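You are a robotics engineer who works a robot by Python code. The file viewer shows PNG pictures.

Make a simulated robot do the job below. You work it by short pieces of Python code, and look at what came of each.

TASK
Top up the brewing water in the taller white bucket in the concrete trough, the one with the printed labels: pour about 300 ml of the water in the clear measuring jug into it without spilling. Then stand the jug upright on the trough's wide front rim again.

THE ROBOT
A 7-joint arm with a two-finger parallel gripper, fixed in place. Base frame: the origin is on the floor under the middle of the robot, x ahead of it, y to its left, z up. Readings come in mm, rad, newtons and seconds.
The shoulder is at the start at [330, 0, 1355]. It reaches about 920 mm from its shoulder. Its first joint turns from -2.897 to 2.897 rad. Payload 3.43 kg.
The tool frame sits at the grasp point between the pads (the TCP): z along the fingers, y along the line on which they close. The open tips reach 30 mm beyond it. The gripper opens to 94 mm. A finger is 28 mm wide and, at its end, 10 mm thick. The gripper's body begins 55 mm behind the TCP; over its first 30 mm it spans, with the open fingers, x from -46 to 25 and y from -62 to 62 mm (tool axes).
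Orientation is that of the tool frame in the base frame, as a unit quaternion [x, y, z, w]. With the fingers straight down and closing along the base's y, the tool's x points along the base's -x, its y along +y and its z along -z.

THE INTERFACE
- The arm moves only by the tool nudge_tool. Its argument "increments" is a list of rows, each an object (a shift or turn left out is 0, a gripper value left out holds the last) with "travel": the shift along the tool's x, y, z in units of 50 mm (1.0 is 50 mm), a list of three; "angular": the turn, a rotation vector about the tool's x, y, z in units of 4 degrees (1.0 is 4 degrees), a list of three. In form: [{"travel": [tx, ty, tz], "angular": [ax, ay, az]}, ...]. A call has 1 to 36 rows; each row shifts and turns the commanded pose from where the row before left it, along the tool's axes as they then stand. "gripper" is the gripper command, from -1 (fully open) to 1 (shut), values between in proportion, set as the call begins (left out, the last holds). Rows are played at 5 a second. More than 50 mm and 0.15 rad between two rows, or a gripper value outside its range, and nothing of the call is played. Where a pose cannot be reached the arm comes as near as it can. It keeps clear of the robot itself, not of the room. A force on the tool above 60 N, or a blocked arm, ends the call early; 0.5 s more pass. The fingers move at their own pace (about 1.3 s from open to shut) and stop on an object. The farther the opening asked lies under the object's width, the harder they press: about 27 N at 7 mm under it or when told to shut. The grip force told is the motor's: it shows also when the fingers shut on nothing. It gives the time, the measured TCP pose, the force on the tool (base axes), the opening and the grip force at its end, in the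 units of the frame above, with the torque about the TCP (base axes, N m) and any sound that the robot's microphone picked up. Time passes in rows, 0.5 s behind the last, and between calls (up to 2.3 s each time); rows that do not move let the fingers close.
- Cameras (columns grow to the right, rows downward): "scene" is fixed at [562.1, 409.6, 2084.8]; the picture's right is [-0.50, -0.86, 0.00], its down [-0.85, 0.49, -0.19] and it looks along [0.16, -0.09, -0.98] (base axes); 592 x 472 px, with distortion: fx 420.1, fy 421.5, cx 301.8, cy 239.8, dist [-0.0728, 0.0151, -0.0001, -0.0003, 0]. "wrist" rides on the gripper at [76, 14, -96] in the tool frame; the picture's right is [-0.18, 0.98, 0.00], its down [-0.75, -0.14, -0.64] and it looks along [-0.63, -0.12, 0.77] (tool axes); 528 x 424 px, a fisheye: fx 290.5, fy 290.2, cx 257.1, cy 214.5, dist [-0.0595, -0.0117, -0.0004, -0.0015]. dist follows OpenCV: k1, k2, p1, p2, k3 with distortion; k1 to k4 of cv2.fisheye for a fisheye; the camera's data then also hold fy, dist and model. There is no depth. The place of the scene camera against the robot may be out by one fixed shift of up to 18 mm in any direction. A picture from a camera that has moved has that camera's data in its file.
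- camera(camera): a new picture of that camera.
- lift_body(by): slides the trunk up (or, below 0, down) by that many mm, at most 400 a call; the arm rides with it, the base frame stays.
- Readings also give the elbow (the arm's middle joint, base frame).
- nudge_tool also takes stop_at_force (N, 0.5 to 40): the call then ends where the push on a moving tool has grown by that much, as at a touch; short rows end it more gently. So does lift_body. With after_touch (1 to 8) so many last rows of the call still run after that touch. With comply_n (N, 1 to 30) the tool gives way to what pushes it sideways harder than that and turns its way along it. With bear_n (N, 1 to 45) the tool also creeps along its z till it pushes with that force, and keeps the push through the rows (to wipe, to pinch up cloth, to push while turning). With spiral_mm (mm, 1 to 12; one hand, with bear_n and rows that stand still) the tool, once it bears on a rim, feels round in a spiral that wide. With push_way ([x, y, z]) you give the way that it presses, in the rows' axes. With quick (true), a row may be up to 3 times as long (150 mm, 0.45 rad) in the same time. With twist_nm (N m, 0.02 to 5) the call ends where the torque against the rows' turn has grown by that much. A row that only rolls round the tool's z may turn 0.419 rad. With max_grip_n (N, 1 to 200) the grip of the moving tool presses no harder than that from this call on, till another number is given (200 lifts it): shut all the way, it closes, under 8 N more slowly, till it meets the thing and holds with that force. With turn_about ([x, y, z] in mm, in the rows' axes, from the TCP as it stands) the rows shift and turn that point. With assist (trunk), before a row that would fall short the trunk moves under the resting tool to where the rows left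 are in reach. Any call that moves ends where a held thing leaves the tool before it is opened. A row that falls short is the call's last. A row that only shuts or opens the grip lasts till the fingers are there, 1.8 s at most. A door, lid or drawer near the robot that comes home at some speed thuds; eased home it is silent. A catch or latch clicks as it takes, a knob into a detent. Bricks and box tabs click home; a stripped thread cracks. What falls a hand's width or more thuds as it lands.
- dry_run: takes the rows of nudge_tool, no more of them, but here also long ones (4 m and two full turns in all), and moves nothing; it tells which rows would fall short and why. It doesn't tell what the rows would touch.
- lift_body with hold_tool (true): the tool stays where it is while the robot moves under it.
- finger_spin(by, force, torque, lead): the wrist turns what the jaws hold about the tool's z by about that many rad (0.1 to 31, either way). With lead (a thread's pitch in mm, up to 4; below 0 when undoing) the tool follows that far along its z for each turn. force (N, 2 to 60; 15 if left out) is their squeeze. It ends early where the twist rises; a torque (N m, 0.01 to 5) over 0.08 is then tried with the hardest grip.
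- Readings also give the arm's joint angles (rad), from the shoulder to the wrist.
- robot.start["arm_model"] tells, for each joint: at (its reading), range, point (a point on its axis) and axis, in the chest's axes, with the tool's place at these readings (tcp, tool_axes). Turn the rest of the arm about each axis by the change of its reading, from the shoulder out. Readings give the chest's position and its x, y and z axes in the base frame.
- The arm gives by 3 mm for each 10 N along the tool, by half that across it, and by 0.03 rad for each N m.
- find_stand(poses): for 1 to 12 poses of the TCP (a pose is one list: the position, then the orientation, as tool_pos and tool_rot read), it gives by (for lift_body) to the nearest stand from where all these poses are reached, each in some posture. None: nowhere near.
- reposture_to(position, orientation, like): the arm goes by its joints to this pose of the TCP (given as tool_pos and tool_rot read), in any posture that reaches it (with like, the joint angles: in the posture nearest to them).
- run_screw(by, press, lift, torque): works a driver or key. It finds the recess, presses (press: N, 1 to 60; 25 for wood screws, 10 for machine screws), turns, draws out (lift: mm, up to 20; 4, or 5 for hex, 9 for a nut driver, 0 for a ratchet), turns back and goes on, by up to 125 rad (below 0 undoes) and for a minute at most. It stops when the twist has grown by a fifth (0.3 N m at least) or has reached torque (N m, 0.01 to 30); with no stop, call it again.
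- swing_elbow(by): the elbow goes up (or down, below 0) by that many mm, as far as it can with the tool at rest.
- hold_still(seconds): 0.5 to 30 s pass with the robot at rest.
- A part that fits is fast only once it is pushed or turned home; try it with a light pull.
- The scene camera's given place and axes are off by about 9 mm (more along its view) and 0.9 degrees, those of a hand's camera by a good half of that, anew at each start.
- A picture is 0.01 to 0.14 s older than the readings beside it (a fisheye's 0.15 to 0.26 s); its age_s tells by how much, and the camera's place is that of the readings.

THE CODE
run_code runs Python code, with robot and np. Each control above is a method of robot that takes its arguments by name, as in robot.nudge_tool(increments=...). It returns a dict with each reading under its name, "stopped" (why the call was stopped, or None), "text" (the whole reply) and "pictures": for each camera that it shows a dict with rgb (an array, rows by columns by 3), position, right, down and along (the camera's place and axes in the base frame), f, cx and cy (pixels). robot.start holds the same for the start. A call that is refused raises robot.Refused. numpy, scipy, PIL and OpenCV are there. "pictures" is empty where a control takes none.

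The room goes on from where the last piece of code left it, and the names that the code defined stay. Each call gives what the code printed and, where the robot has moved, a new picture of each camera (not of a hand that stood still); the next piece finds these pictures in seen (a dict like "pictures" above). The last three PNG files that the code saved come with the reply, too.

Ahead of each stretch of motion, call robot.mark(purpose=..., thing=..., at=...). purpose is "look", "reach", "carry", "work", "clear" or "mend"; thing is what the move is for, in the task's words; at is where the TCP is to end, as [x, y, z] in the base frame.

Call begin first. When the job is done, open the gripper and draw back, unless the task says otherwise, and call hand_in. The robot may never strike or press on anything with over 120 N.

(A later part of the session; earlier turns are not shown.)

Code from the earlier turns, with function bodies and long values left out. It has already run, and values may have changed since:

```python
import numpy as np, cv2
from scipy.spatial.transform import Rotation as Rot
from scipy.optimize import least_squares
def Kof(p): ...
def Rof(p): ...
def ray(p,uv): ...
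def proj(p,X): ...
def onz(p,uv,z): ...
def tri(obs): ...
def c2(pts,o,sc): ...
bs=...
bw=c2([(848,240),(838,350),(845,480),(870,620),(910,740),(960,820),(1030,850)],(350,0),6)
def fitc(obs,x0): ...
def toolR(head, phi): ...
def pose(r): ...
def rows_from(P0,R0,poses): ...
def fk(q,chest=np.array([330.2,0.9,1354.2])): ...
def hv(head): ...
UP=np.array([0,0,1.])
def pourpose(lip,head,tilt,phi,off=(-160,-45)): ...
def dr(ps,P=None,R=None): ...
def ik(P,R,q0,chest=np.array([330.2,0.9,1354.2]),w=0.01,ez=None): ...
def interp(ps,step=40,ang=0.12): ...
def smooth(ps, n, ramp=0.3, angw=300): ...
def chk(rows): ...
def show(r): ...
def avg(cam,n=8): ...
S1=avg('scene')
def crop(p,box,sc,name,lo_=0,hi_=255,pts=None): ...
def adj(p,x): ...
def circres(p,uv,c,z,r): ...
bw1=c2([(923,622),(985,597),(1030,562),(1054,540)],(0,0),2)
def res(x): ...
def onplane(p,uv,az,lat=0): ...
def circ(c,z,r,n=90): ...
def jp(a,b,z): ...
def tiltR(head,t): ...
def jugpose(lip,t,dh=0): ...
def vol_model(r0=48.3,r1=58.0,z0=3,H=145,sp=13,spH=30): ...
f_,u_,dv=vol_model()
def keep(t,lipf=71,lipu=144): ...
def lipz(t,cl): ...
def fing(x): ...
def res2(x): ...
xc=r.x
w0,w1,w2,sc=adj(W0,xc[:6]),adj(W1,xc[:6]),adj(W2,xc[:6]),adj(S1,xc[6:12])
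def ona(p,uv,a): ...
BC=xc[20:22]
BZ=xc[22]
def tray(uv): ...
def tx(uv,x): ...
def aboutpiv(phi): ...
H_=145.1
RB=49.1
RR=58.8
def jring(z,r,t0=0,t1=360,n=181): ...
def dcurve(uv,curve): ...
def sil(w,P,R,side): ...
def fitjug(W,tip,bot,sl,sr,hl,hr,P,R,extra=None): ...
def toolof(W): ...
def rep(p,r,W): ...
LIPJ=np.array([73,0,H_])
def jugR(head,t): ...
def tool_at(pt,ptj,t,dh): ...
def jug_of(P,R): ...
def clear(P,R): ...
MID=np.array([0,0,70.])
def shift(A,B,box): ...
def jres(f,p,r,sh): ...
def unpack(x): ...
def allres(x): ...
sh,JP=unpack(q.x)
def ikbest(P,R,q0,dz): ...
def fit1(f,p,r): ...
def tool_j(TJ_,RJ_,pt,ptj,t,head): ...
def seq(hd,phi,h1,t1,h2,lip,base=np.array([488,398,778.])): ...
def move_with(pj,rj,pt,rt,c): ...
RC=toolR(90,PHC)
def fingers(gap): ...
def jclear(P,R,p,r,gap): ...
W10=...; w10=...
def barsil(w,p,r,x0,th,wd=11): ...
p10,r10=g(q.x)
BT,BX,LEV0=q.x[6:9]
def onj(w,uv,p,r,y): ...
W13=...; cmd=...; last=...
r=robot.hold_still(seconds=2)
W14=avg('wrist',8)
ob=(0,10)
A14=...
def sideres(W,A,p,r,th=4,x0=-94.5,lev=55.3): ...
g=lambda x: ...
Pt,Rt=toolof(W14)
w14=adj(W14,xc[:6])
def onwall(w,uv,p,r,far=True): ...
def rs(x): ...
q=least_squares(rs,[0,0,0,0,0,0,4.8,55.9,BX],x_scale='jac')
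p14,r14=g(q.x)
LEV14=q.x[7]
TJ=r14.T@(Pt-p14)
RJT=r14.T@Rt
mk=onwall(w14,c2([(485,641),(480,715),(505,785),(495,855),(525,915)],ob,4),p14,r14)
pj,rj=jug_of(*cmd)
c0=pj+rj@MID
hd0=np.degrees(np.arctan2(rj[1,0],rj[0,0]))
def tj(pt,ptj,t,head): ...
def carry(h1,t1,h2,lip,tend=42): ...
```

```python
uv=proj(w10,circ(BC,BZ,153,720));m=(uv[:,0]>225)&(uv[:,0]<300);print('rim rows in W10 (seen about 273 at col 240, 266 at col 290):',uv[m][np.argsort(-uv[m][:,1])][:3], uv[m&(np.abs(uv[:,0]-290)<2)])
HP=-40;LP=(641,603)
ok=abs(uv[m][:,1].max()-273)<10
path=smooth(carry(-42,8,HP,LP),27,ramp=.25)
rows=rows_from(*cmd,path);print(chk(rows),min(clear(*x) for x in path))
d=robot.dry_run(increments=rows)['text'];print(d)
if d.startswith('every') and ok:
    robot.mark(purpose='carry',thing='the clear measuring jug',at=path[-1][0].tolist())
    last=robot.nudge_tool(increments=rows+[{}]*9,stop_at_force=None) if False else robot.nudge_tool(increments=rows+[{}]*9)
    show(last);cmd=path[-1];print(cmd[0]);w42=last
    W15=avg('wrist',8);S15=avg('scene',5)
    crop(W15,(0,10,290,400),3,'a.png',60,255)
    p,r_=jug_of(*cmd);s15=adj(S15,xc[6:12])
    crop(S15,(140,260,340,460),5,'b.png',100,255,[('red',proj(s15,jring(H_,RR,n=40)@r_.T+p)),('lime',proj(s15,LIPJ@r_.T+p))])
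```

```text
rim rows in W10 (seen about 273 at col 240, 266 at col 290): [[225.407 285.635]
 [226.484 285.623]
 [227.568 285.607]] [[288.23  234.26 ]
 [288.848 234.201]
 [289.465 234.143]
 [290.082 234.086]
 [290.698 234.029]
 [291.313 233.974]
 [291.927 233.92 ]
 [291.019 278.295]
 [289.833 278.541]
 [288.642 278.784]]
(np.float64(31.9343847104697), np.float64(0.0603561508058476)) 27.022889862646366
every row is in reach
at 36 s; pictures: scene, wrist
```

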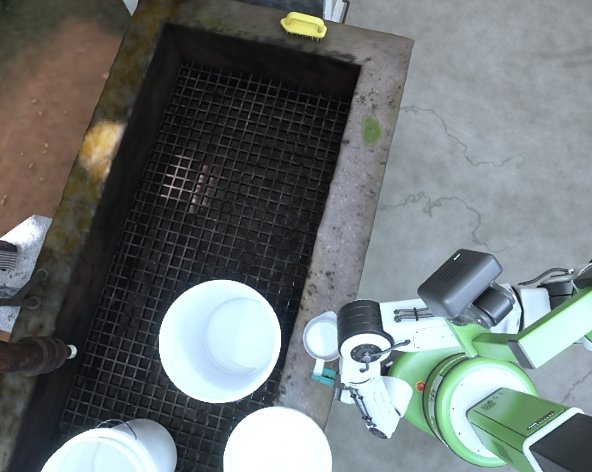

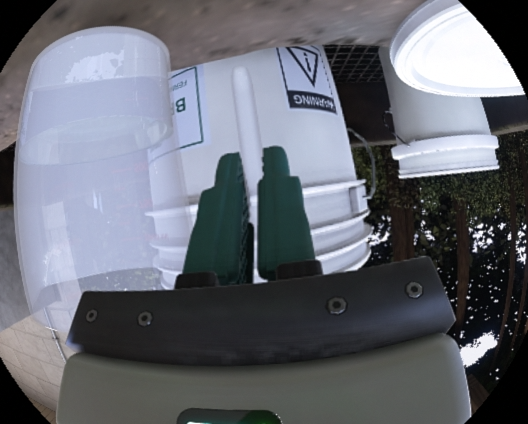

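```python
bw10=c2([(582,820),(660,823),(740,812),(810,793),(868,770)],(20,0),3)
def rb(x):
    cv_=lambda w,r:proj(w,circ(x[:2],x[2],r,240))
    return np.r_[dcurve(bs,cv_(sc,x[3]))/1.,dcurve(bw,cv_(w0,x[3]-6))/2,dcurve(bw1,cv_(w1,x[3]-3))/3,dcurve(bw10,cv_(w10,x[3]-3))/1.5]
q=least_squares(rb,[*BC,BZ,153]);print(q.x,q.fun.round(1))
crop(W10,(130,100,400,290),4,'a.png',0,255,[('red',proj(w10,circ(q.x[:2],q.x[2],q.x[3]-3,120))),('lime',proj(w10,circ(BC,BZ,153,120)))])
crop(S1,(140,260,340,420),5,'b.png',100,255,[('red',proj(sc,circ(q.x[:2],q.x[2],q.x[3],120)))])
```

```text
[622.016 633.072 993.658 153.942] [ 0.4 -1.1 -1.1 -0.6  0.1  0.3  1.4  2.   0.8 -1.   0.1  0.6  0.2 -2.  -1.6 -1.4 -1.1 -0.3  1.1  1.8  0.9  2.1  2.   2.2  0.2 -0.9 -0.4  1.2  3.3]
at 36 s; pictures: a.png, b.png
```

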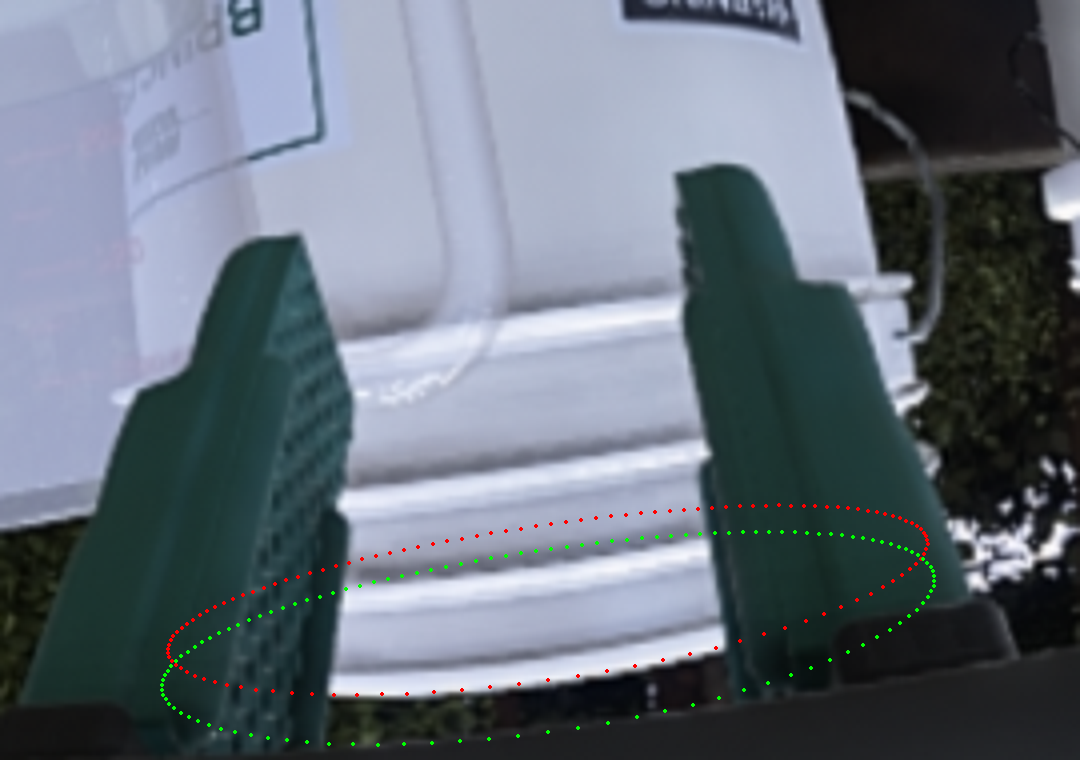

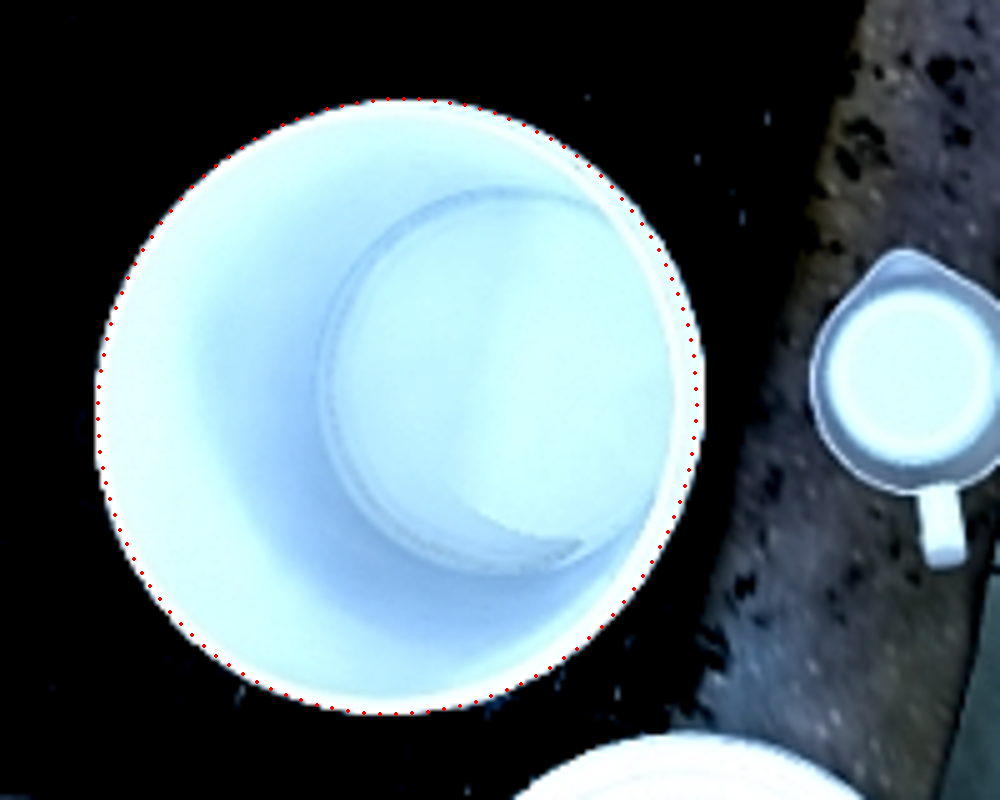

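```python
BC=q.x[:2].copy();BZ=999.;LP=(640,612)
path=smooth(carry(-42,8,HP,LP),27,ramp=.25)
rows=rows_from(*cmd,path);print(chk(rows),min(clear(*x) for x in path))
pp=[tj([*LP,lipz(t,14)],LIPJ,t,HP) for t in (48,54,60,65,69,73)]
d=dr(path+pp,*cmd);print(d)
if d.startswith('every'):
    robot.mark(purpose='carry',thing='the clear measuring jug',at=path[-1][0].tolist())
    last=robot.nudge_tool(increments=rows+[{}]*9)
    show(last);cmd=path[-1];print(cmd[0]);w42=last
    W15=avg('wrist',8);S15=avg('scene',5)
    crop(W15,(0,10,290,400),3,'a.png',60,255)
    p,r_=jug_of(*cmd);s15=adj(S15,xc[6:12])
    crop(S15,(140,260,340,460),5,'b.png',100,255,[('red',proj(s15,jring(H_,RR,n=40)@r_.T+p)),('lime',proj(s15,LIPJ@r_.T+p))])
```

```text
(np.float64(31.81777198649977), np.float64(0.0586346779756819)) 26.9287200910565
every row is in reach
time: 43.3
tool_pos: [516.6, 703.3, 1194.1]
tool_rot: [-0.212, 0.821, 0.457, 0.27]
ft_force: [0.0, -0.8, -5.2]
mean force: [0.22, 0.26, -5.47]
torque: [0.05, 0.27, -0.01]
finger_gap: 9.8
finger_force: 27.1
joint angles: [-0.576, 1.442, -1.531, 1.478, -2.641, 0.876, -1.248]
elbow: [618.4, 232.1, 1329.2]
joints allow a turn about the tool's z of: [4.887, -0.349]
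trunk travel left (down, up): [-550.0, 60.0]
chest position: [329.0, -0.1, 1377.3]
chest axes: [[1.0, 0.0, -0.0003], [0.0, 1.0, -0.0003], [0.0003, 0.0003, 1.0]]
[ 515.252  701.622 1192.889]
at 43 s; pictures: scene, wrist, a.png, b.png
```

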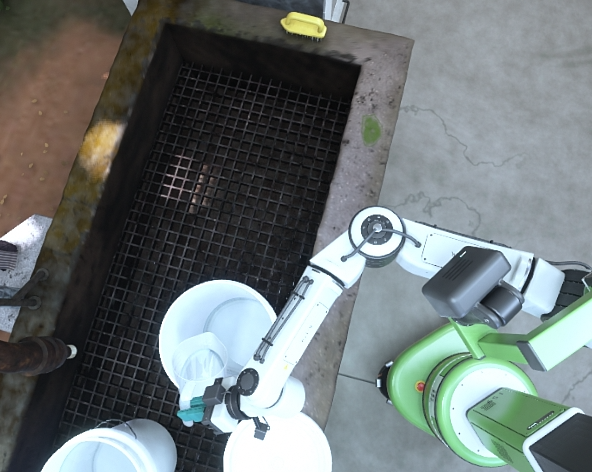

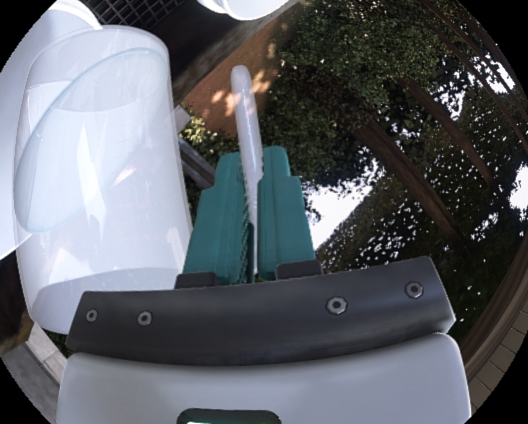

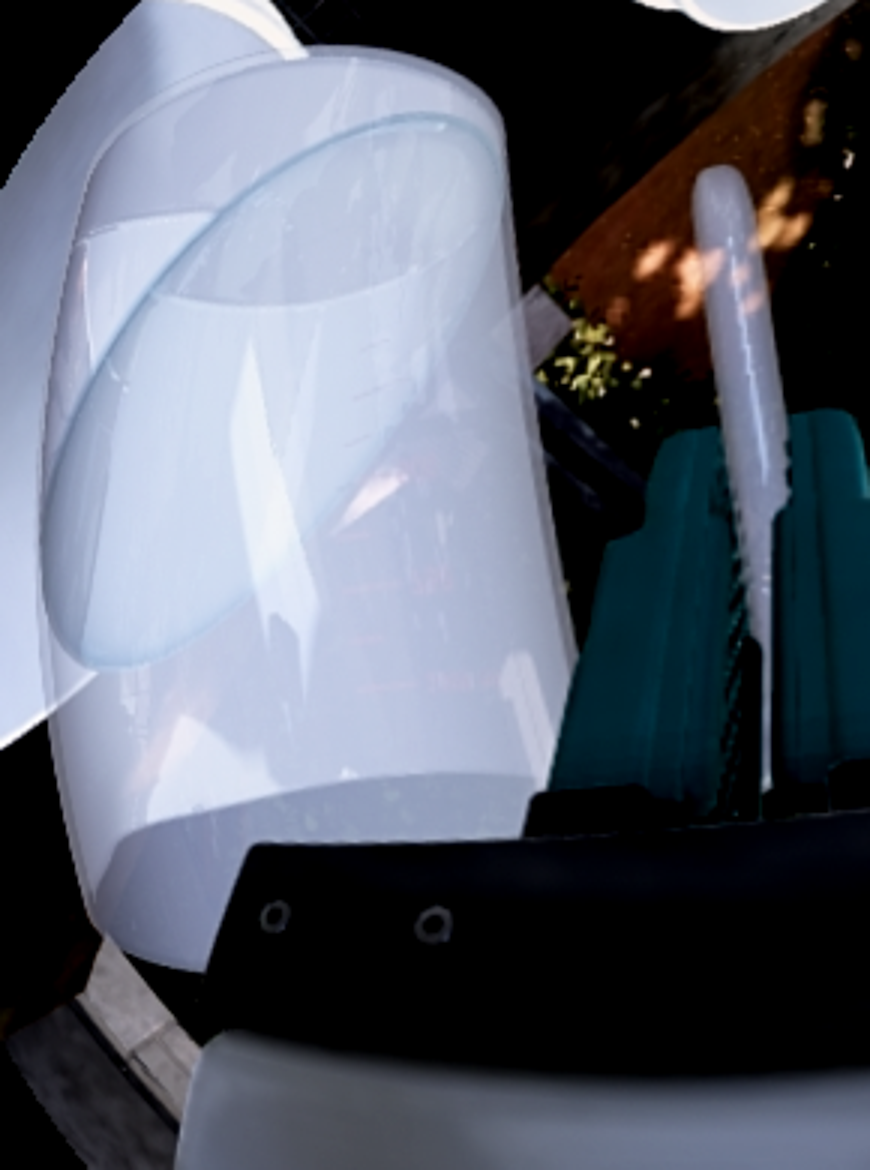

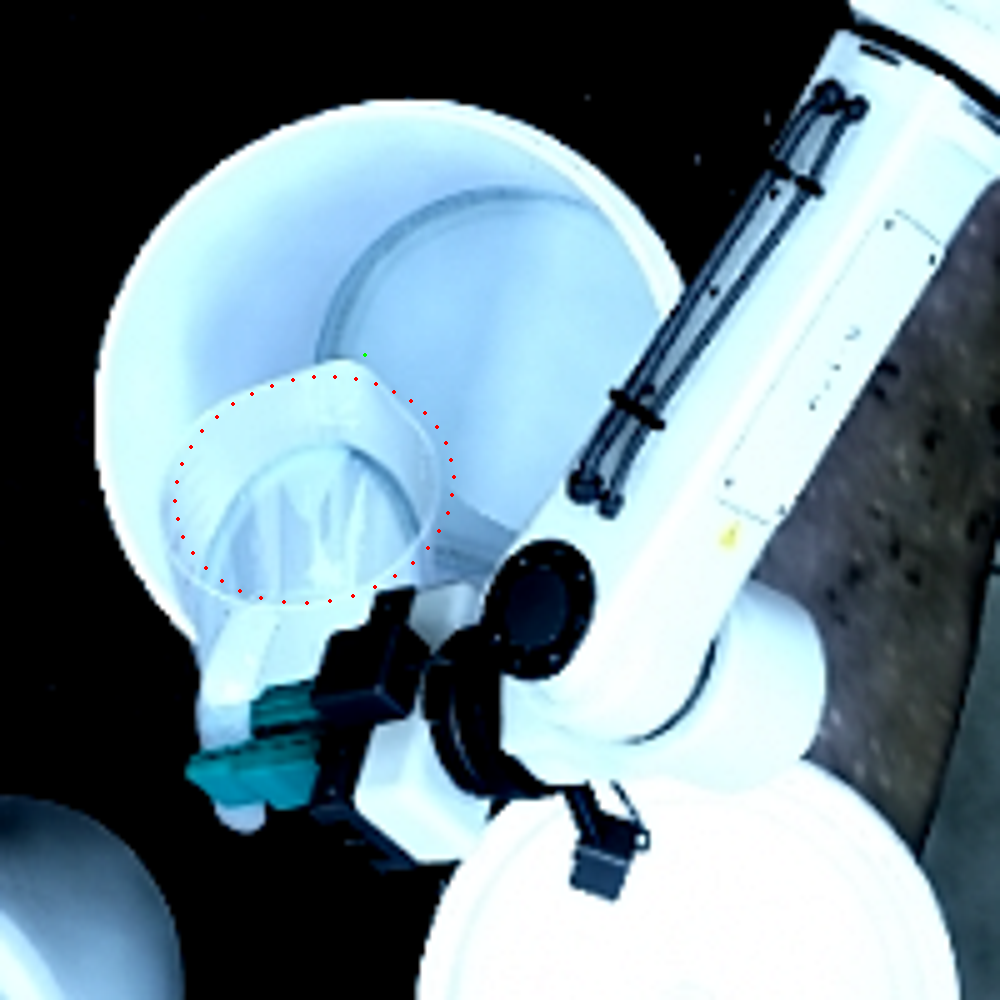

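```python
A15=dict(bot=c2([(100,153),(135,118),(190,84),(250,60),(320,46),(380,51),(430,66),(475,92)],ob,3),
 sl=c2([(72,240),(52,360),(39,500),(48,720),(70,840)],ob,3),sr=c2([(512,200),(526,330),(548,480),(572,630)],ob,3),
 rimf=c2([(220,806),(320,783),(420,773),(510,776)],ob,3),
 hin=c2([(696,230),(708,330),(722,420)],ob,3),hout=c2([(757,220),(775,320),(787,400)],ob,3))
wat15=c2([(46,560),(55,490),(90,390),(150,290),(220,210),(300,152),(380,119),(440,114),(485,138),(503,185),(490,250),(440,370),(380,455),(300,545),(230,612),(160,655),(110,668),(70,650),(50,610)],ob,3)
def rin(z): return sh[8]+(z-55.3)*(58.0-48.3)/142
def surf(n,d):
    # outline of the water's surface n.x=d on the inner wall and floor, jug frame
    t=np.linspace(0,2*np.pi,241);k=(58.0-48.3)/142;r0=rin(0);m=n[0]*np.cos(t)+n[1]*np.sin(t)
    z=(d-m*r0)/(n[2]+m*k);r=r0+k*z;X=np.c_[r*np.cos(t),r*np.sin(t),z]
    low=z<3
    if low.any():
        X[low,2]=3;X[low,0]=(d-n[2]*3-n[1]*X[low,1])/n[0]
    return X
gg=np.mgrid[-75:76:1.5,-60:61:1.5,3.5:145:1.0].reshape(3,-1).T
rr_=rin(gg[:,2])+13*np.clip((gg[:,2]-115)/30,0,1)**2*np.exp(-(np.arctan2(gg[:,1],gg[:,0])/0.33)**2)
GG=gg[np.hypot(gg[:,0],gg[:,1])<rr_]
def vol(n,d): return np.clip((d-GG@n)+.5,0,1).sum()*2.25e-3
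print('marks',[round(vol(UP,h)) for h in mk[:,2]],'start',round(vol(UP,LEV14)))
def fitpose(W,A):
    Pt,Rt=toolof(W);p0,r0=jug_of(Pt,Rt)
    g=lambda x:(p0+r0@x[:3],r0@Rot.from_rotvec(x[3:6]).as_matrix())
    q=least_squares(lambda x:np.r_[sideres(W,A,*g(x),5.02,-94),x[5]/.003,x[:3]/2,x[3:5]/.02],np.zeros(6),x_scale='jac');print('pose change',q.x[:3].round(1),np.degrees(q.x[3:]).round(2),q.fun.std().round(2))
    return g(q.x)
def fitwat(W,uv,p,r,free=False,name=None):
    w=adj(W,xc[:6]);n0=r.T@UP
    nn=lambda x:Rot.from_rotvec([x[1],x[2],0]).apply(n0)
    X=onwall(w,uv,p,r,False)@n0;X2=onwall(w,uv,p,r,True)@n0;d0=np.nanmedian(np.r_[X,X2])
    q=least_squares(lambda x:np.r_[dcurve(uv,proj(w,surf(nn(x),x[0])@r.T+p)),x[1:]/(.1 if free else .0005)],[d0,0,0],x_scale='jac',loss='soft_l1')
    n=nn(q.x);d=q.x[0]
    print('tilt',np.degrees(np.arctan2(-n[0],n[2])).round(2),'roll',np.degrees(n[1]).round(2),'vol',round(vol(n,d)),'lip above water',round(np.array([71,0,145])@n-d,1),'rms',q.fun[:-2].std().round(2))
    if name: crop(W,(0,10,290,400),3,name,60,255,[('red',proj(w,surf(n,d)[::3]@r.T+p)),('lime',proj(w,jring(H_,RR,n=60)@r.T+p))])
    return n,d
p15,r15=fitpose(W15,A15)
fitwat(W15,wat15,p15,r15,True);fitwat(W15,wat15,p15,r15,False,'a.png')
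fitwat(W14,A14['wat'],p14,r14,True);fitwat(W14,A14['wat'],p14,r14,False)
nv=lambda t:np.array([-np.sin(np.radians(t)),0,np.cos(np.radians(t))])
print([(t,round(vol(nv(t),np.array([71,0,145])@nv(t)))) for t in range(48,74,2)])
```

```text
marks [493, 612, 737, 858, 975] start 398
pose change [-0.9 -0.9  0. ] [ 0.01  0.8  -0.28] 1.57
tilt 43.12 roll -1.21 vol 399 lip above water 17.9 rms 0.81
tilt 42.8 roll -0.03 vol 398 lip above water 18.6 rms 0.77
tilt 2.59 roll 0.25 vol 396 lip above water 86.5 rms 0.32
tilt 2.82 roll -0.23 vol 398 lip above water 86.0 rms 0.37
[(48, 506), (50, 460), (52, 412), (54, 365), (56, 319), (58, 275), (60, 233), (62, 195), (64, 159), (66, 126), (68, 96), (70, 70), (72, 47)]
at 43 s; pictures: a.png
```

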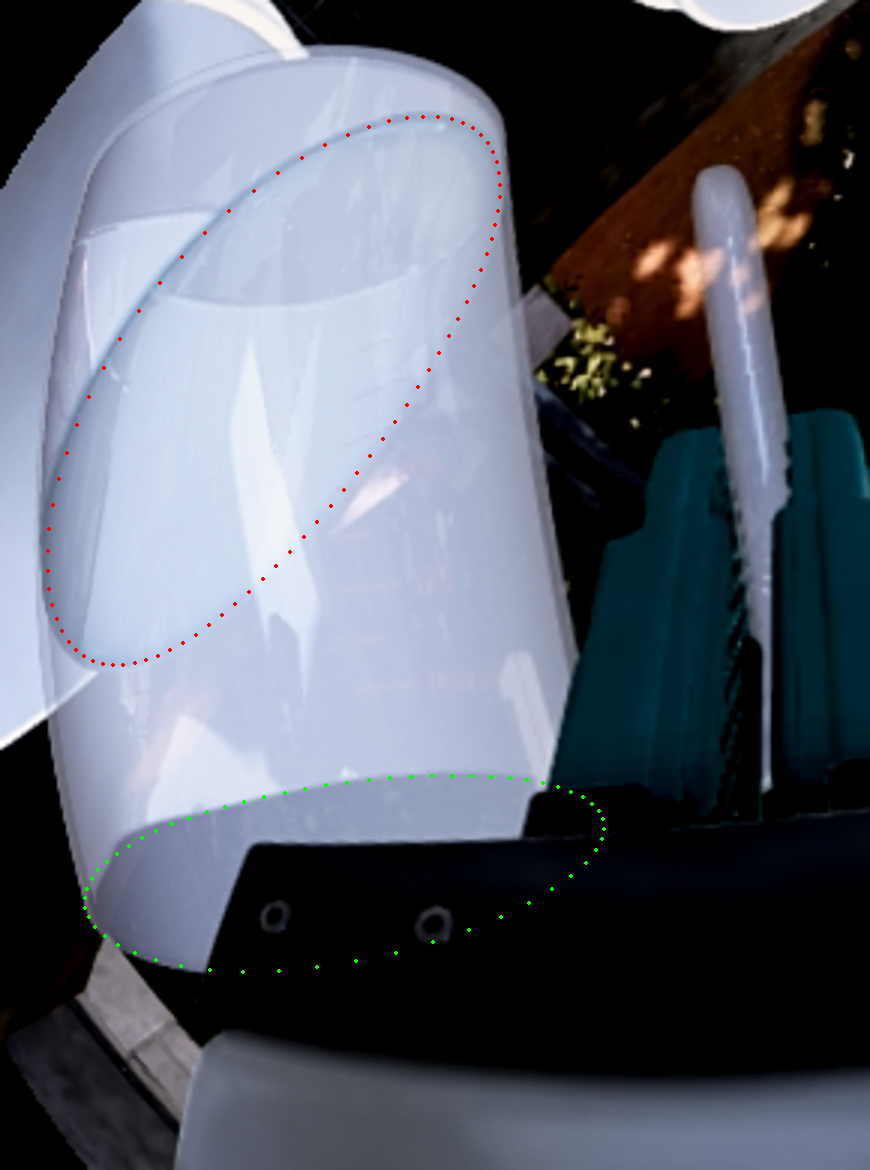

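```python
def tiltpath(t0,t1,n,cl0,cl1,ramp=.35):
    t=(np.arange(n)+.5)/n;v=np.sin(np.pi/2*np.minimum(1,np.minimum(t,1-t)/ramp));u=np.cumsum(v)/v.sum()
    return [tj([*LP,lipz(t0+(t1-t0)*x,cl0+(cl1-cl0)*x)],LIPJ,t0+(t1-t0)*x,HP) for x in u]
path=tiltpath(42,62,18,20,14)
rows=rows_from(*cmd,path);d=robot.dry_run(increments=rows)['text'];print(d,min(clear(*x) for x in path))
if d.startswith('every'):
    robot.mark(purpose='work',thing='the water in the clear measuring jug',at=path[-1][0].tolist())
    last=robot.nudge_tool(increments=rows+[{}]*7);show(last);cmd=path[-1];print(cmd[0])
    W16=avg('wrist',8);S16=avg('scene',4)
    crop(W16,(0,10,290,400),3,'a.png',60,255);crop(S16,(140,260,340,460),5,'b.png',100,255)
```

```text
every row is in reach 31.80352462397175
time: 48.4
tool_pos: [544.4, 676.7, 1191.1]
tool_rot: [-0.12, 0.794, 0.568, 0.182]
ft_force: [-0.9, -0.7, -5.0]
mean force: [-0.07, -0.1, -5.26]
torque: [-0.03, 0.05, 0.02]
finger_gap: 9.8
finger_force: 26.9
joint angles: [-0.403, 1.264, -1.442, 1.587, -2.775, 0.679, -1.087]
elbow: [640.1, 176.7, 1268.0]
joints allow a turn about the tool's z of: [5.934, -2.269]
trunk travel left (down, up): [-573.0, 37.0]
chest position: [329.0, -0.2, 1377.3]
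chest axes: [[1.0, 0.0, -0.0003], [0.0, 1.0, -0.0002], [0.0003, 0.0002, 1.0]]
[ 543.687  677.762 1189.76 ]
at 48 s; pictures: scene, wrist, a.png, b.png
```

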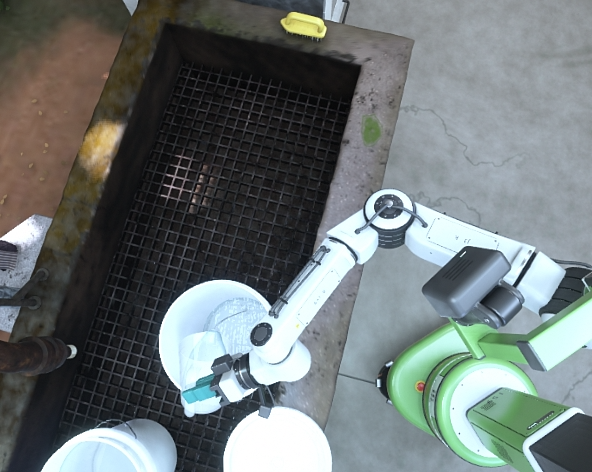

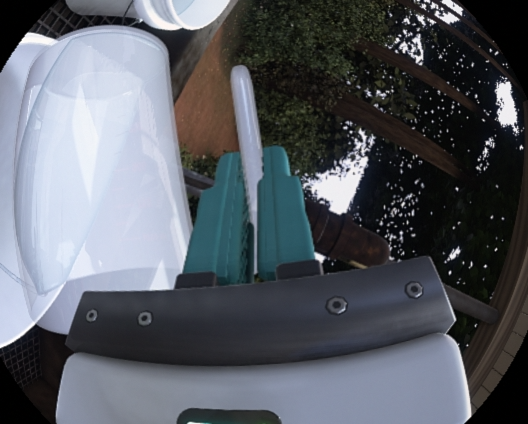

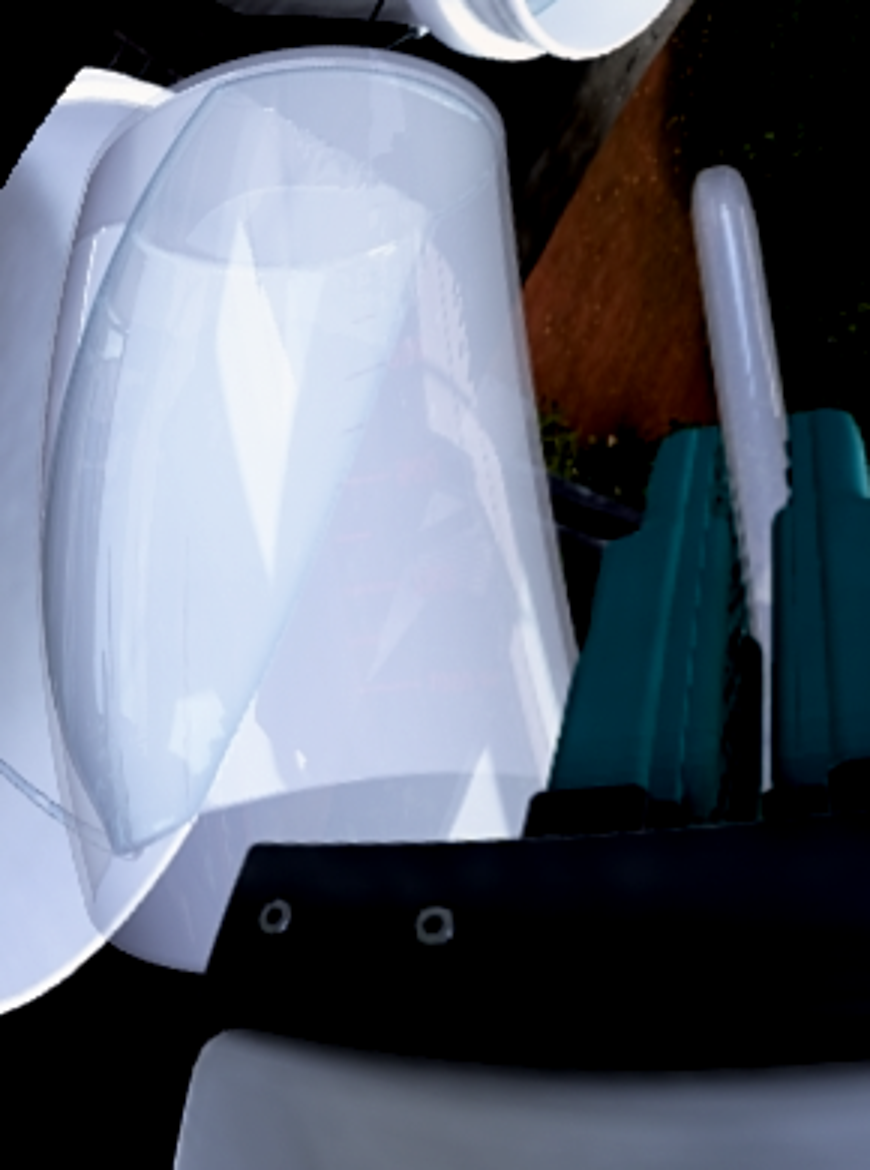

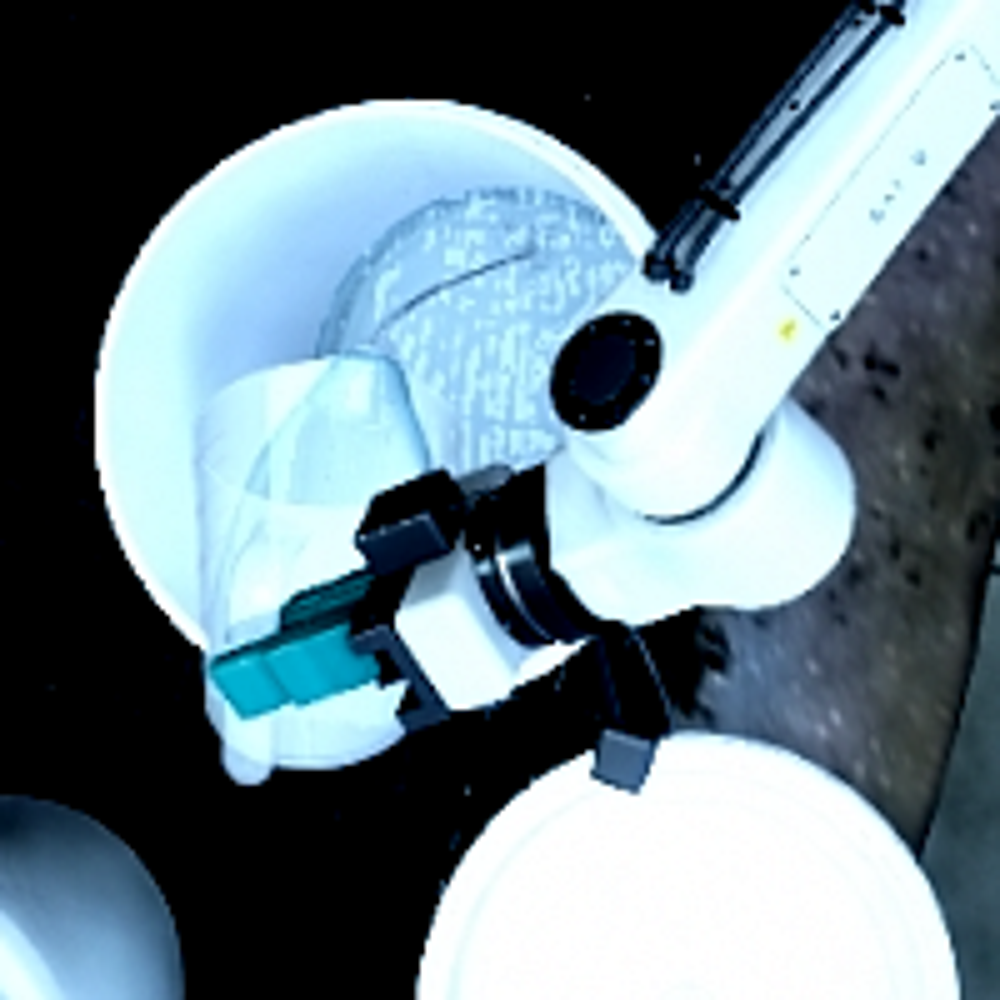

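```python
wat16=c2([(215,90),(170,155),(125,245),(85,350),(57,455),(47,560),(55,670),(80,760),(428,230),(400,320),(360,430),(310,560),(260,685),(215,785)],ob,3)
p16,r16=jug_of(*toolof(W16));Pt,Rt=toolof(W15);TJ2=r15.T@(Pt-p15);RJT2=r15.T@Rt
def jug2(W): P,R=toolof(W);r=R@RJT2.T;return P-r@TJ2,r
p16,r16=jug2(W16)
fitwat(W16,wat16,p16,r16,True);fitwat(W16,wat16,p16,r16,False,'a.png')
crop(W16,(0,200,120,350),7,'b.png',140,255)
```

```text
tilt 63.22 roll -0.28 vol 325 lip above water -12.9 rms 0.75
tilt 62.5 roll -0.09 vol 325 lip above water -11.7 rms 1.12
at 48 s; pictures: a.png, b.png
```

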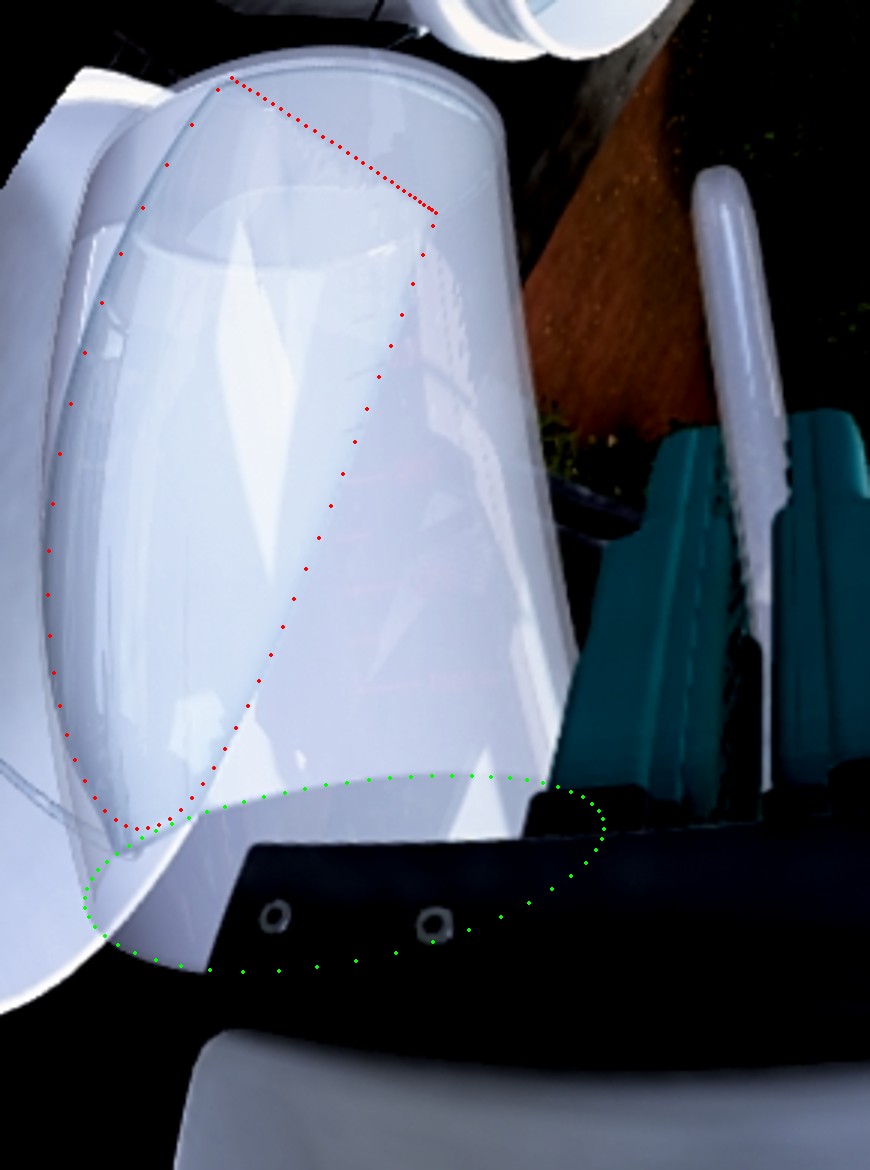

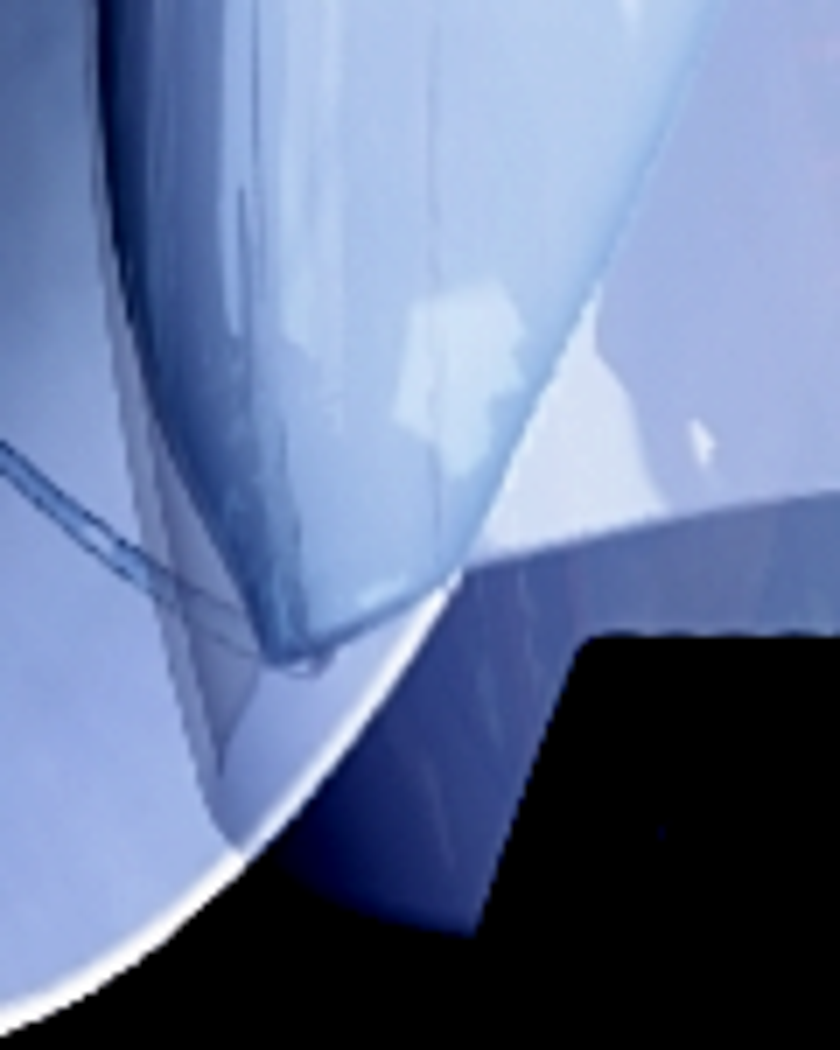

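```python
path=tiltpath(62,66,6,14,14)
rows=rows_from(*cmd,path);d=robot.dry_run(increments=rows)['text'];print(d)
if d.startswith('every'):
    robot.mark(purpose='work',thing='the water in the clear measuring jug',at=path[-1][0].tolist())
    last=robot.nudge_tool(increments=rows+[{}]*8);show(last);cmd=path[-1]
    W17=avg('wrist',8);S17=avg('scene',4)
    crop(W17,(0,10,290,400),3,'a.png',120,255);crop(S17,(140,260,340,460),5,'b.png',100,255)
```

```text
every row is in reach
time: 51.3
tool_pos: [550.8, 672.1, 1189.1]
tool_rot: [-0.101, 0.785, 0.589, 0.162]
ft_force: [0.6, 0.1, -3.7]
mean force: [0.0, 0.05, -4.06]
torque: [-0.03, 0.08, 0.0]
finger_gap: 9.8
finger_force: 27.3
joint angles: [-0.374, 1.218, -1.424, 1.595, -2.8, 0.627, -1.063]
elbow: [642.3, 162.7, 1253.7]
joints allow a turn about the tool's z of: [6.109, -2.094]
trunk travel left (down, up): [-573.0, 37.0]
chest position: [328.9, -0.2, 1377.3]
chest axes: [[1.0, 0.0, -0.0003], [0.0, 1.0, -0.0002], [0.0003, 0.0002, 1.0]]
at 51 s; pictures: scene, wrist, a.png, b.png
```

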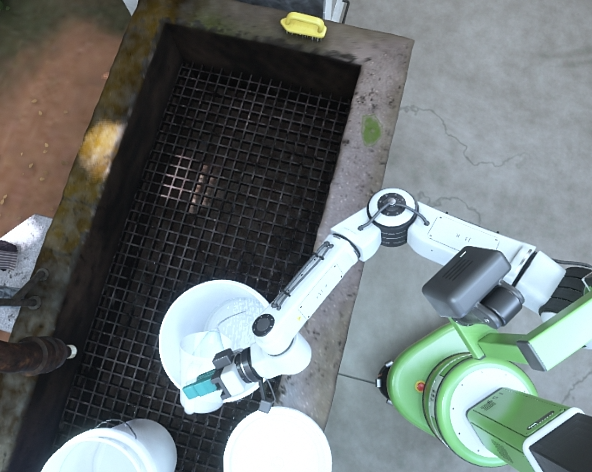

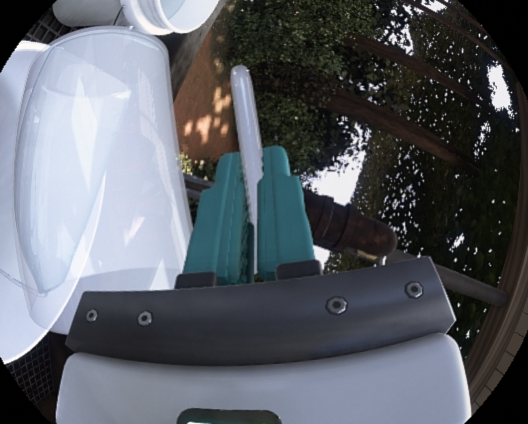

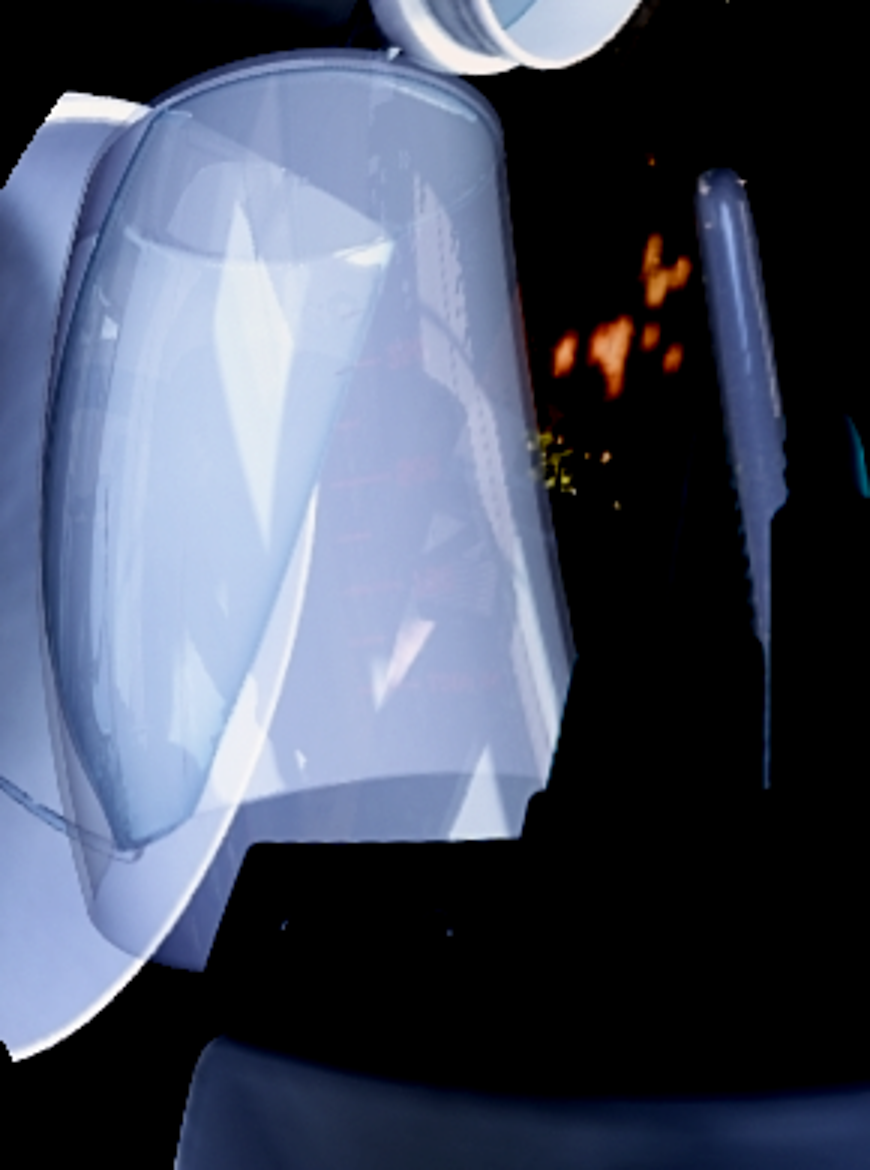

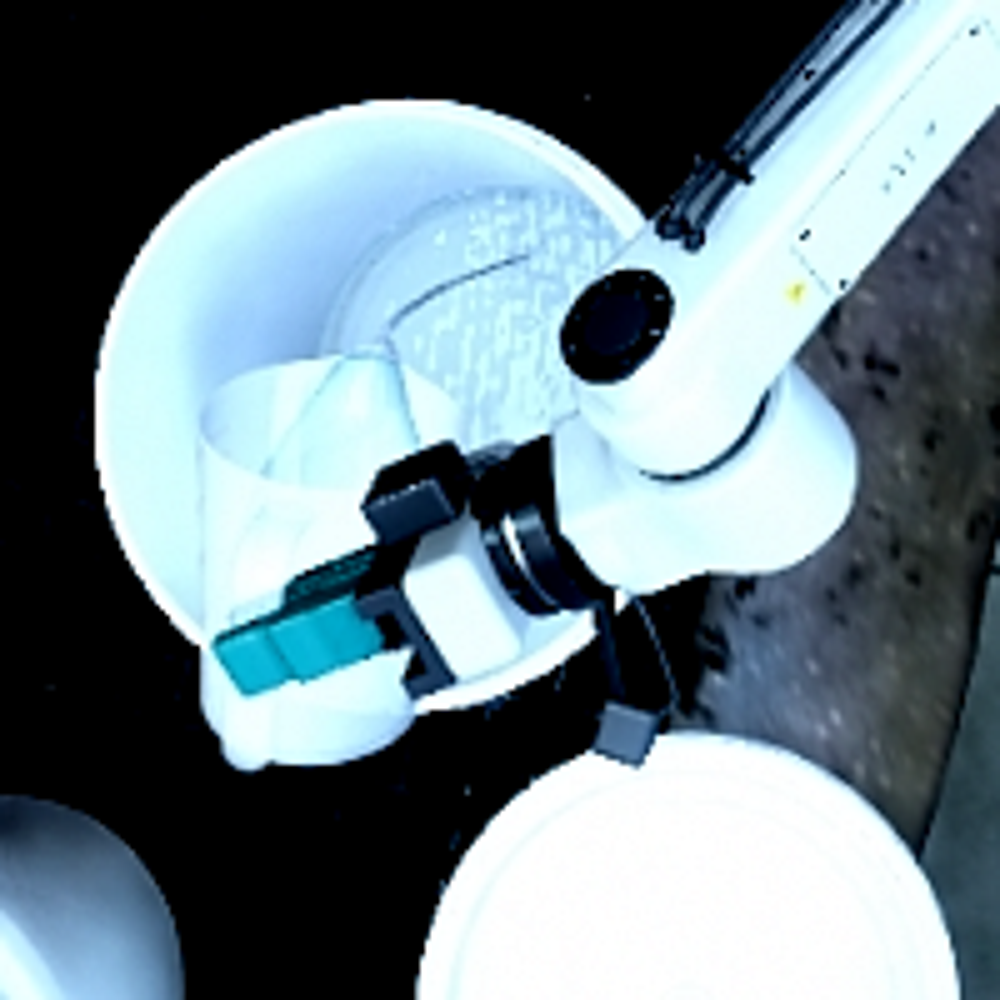

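```python
wat17=c2([(152,113),(122,185),(88,280),(60,380),(47,480),(48,580),(60,680),(388,255),(362,345),(325,460),(285,570),(245,680),(205,790)],ob,3)
p17,r17=jug2(W17)
fitwat(W17,wat17,p17,r17,True);fitwat(W17,wat17,p17,r17,False,'a.png')
print(W16['age_s'],W17['age_s'])
# where does the stream land?
s17=adj(S17,xc[6:12]);print(onz(s17,c2([(530,257)],(140,260),5)[0],620),BC, LIPJ@r17.T+p17)
```

```text
tilt 67.79 roll -1.75 vol 230 lip above water -12.9 rms 0.85
tilt 66.65 roll -0.06 vol 244 lip above water -12.2 rms 1.37
0.219 0.215
[682.451 579.707 620.   ] [622.016 633.072] [ 641.127  613.561 1050.595]
at 51 s; pictures: a.png
```

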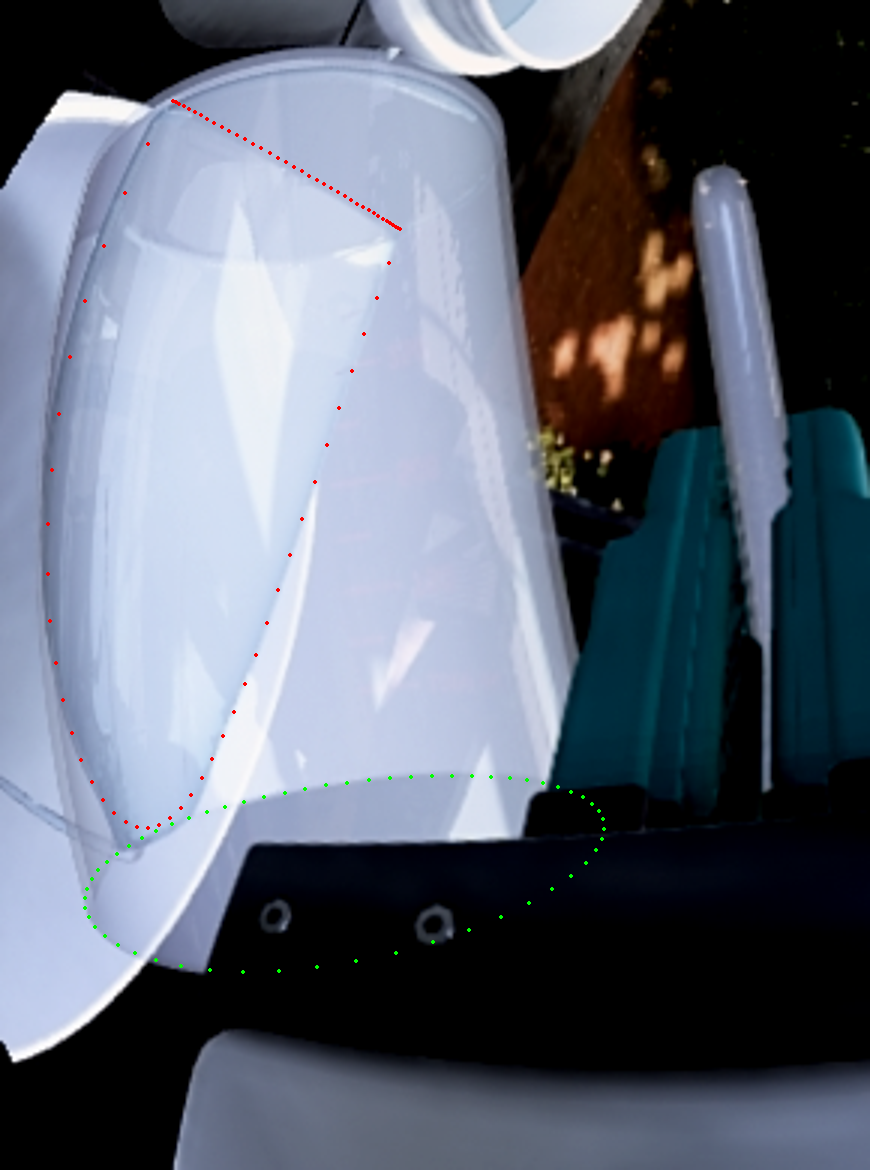

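```python
from scipy.interpolate import RegularGridInterpolator
TH=np.arange(40,84,2.);HH=np.arange(-30,31,2.)
VT=np.array([[vol(nv(t),np.array([71,0,145])@nv(t)+h) for h in HH] for t in TH])
def head(t,V):
    i=int(np.clip((t-40)//2,0,len(TH)-2));f=(t-TH[i])/2;return np.interp(V,VT[i]*(1-f)+VT[i+1]*f+1e-6*HH,HH)
def prof(t0,t1,n,ramp=.35):
    t=(np.arange(n)+.5)/n;v=np.sin(np.pi/2*np.minimum(1,np.minimum(t,1-t)/ramp));return list(t0+(t1-t0)*np.cumsum(v)/v.sum())
hist=[(0,42)];tt=0
def add(hist,angs,extra=0.1):
    t=hist[-1][0]
    for a in angs: t+=.2;hist.append((t,a))
    hist.append((t+extra,angs[-1]));return t+extra
tA=add(hist,prof(42,62,18)+[62]*7);tB=add(hist,prof(62,66,6)+[66]*8)
def sim(hist,k,h0,p,V=398.,off=1.0):
    T_=np.array(hist);ts=np.arange(0,T_[-1,0]+.5,.02);out=[]
    for t in ts:
        a=np.interp(t-.3,T_[:,0],T_[:,1])+off;V-=k*max(0,(head(a,V)-h0)/(12.5-h0))**p*.02;out.append(V)
    return ts,np.array(out)
obs=[(tA-.22,325),(tB-.22,236)]
def fitflow(p):
    def e(x):
        ts,V=sim(hist,x[0],x[1],p);return [np.interp(t,ts,V)-v for t,v in obs]+[(x[1]-4)/10]
    return least_squares(e,[30,4],bounds=([5,-3],[90,11.5]))
for p in (1.5,2.5):
    q=fitflow(p);h2=list(hist);tC=add(h2,prof(66,72,12,.25)+[72]*4);ts,V=sim(h2,*q.x,p);print(p,q.x,q.fun,np.interp(tC,ts,V),head(73,np.interp(tC,ts,V)))
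path=[tj([*LP,lipz(t,14)],LIPJ,t,HP) for t in prof(66,72,12,.25)]
rows=rows_from(*cmd,path);d=robot.dry_run(increments=rows+rows_from(*path[-1],[tj([*LP,lipz(75,14)],LIPJ,75,HP)]))['text'];print(d,min(clear(*x) for x in path))
if d.startswith('every') and np.interp(tC,ts,V)>115:
    robot.mark(purpose='work',thing='the water in the clear measuring jug',at=path[-1][0].tolist())
    last=robot.nudge_tool(increments=rows+[{}]*4);show(last);cmd=path[-1]
    W18=avg('wrist',8);S18=avg('scene',4)
    crop(W18,(0,10,290,400),3,'a.png',120,255);crop(S18,(140,260,340,460),5,'b.png',100,255)
```

```text
1.5 [28.403 -1.347] [ 0.18  -0.11  -0.535] 131.94017805895206 12.427242439890485
2.5 [22.058  5.881] [ 0.054 -0.049  0.188] 131.8720408980729 12.4207838648509
every row is in reach 28.603982449356327
time: 54.7
tool_pos: [562.5, 661.4, 1186.9]
tool_rot: [-0.072, 0.77, 0.619, 0.133]
ft_force: [-0.9, 0.0, -3.4]
mean force: [0.29, -0.31, -3.1]
torque: [-0.03, 0.03, -0.03]
finger_gap: 9.2
finger_force: 26.9
joint angles: [-0.326, 1.08, -1.325, 1.599, -2.766, 0.552, -1.183]
elbow: [632.7, 143.0, 1210.0]
joints allow a turn about the tool's z of: [6.283, -2.094]
trunk travel left (down, up): [-573.0, 37.0]
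chest position: [328.9, -0.2, 1377.3]
chest axes: [[1.0, 0.0, -0.0002], [0.0, 1.0, -0.0002], [0.0002, 0.0002, 1.0]]
at 55 s; pictures: scene, wrist, a.png, b.png
```

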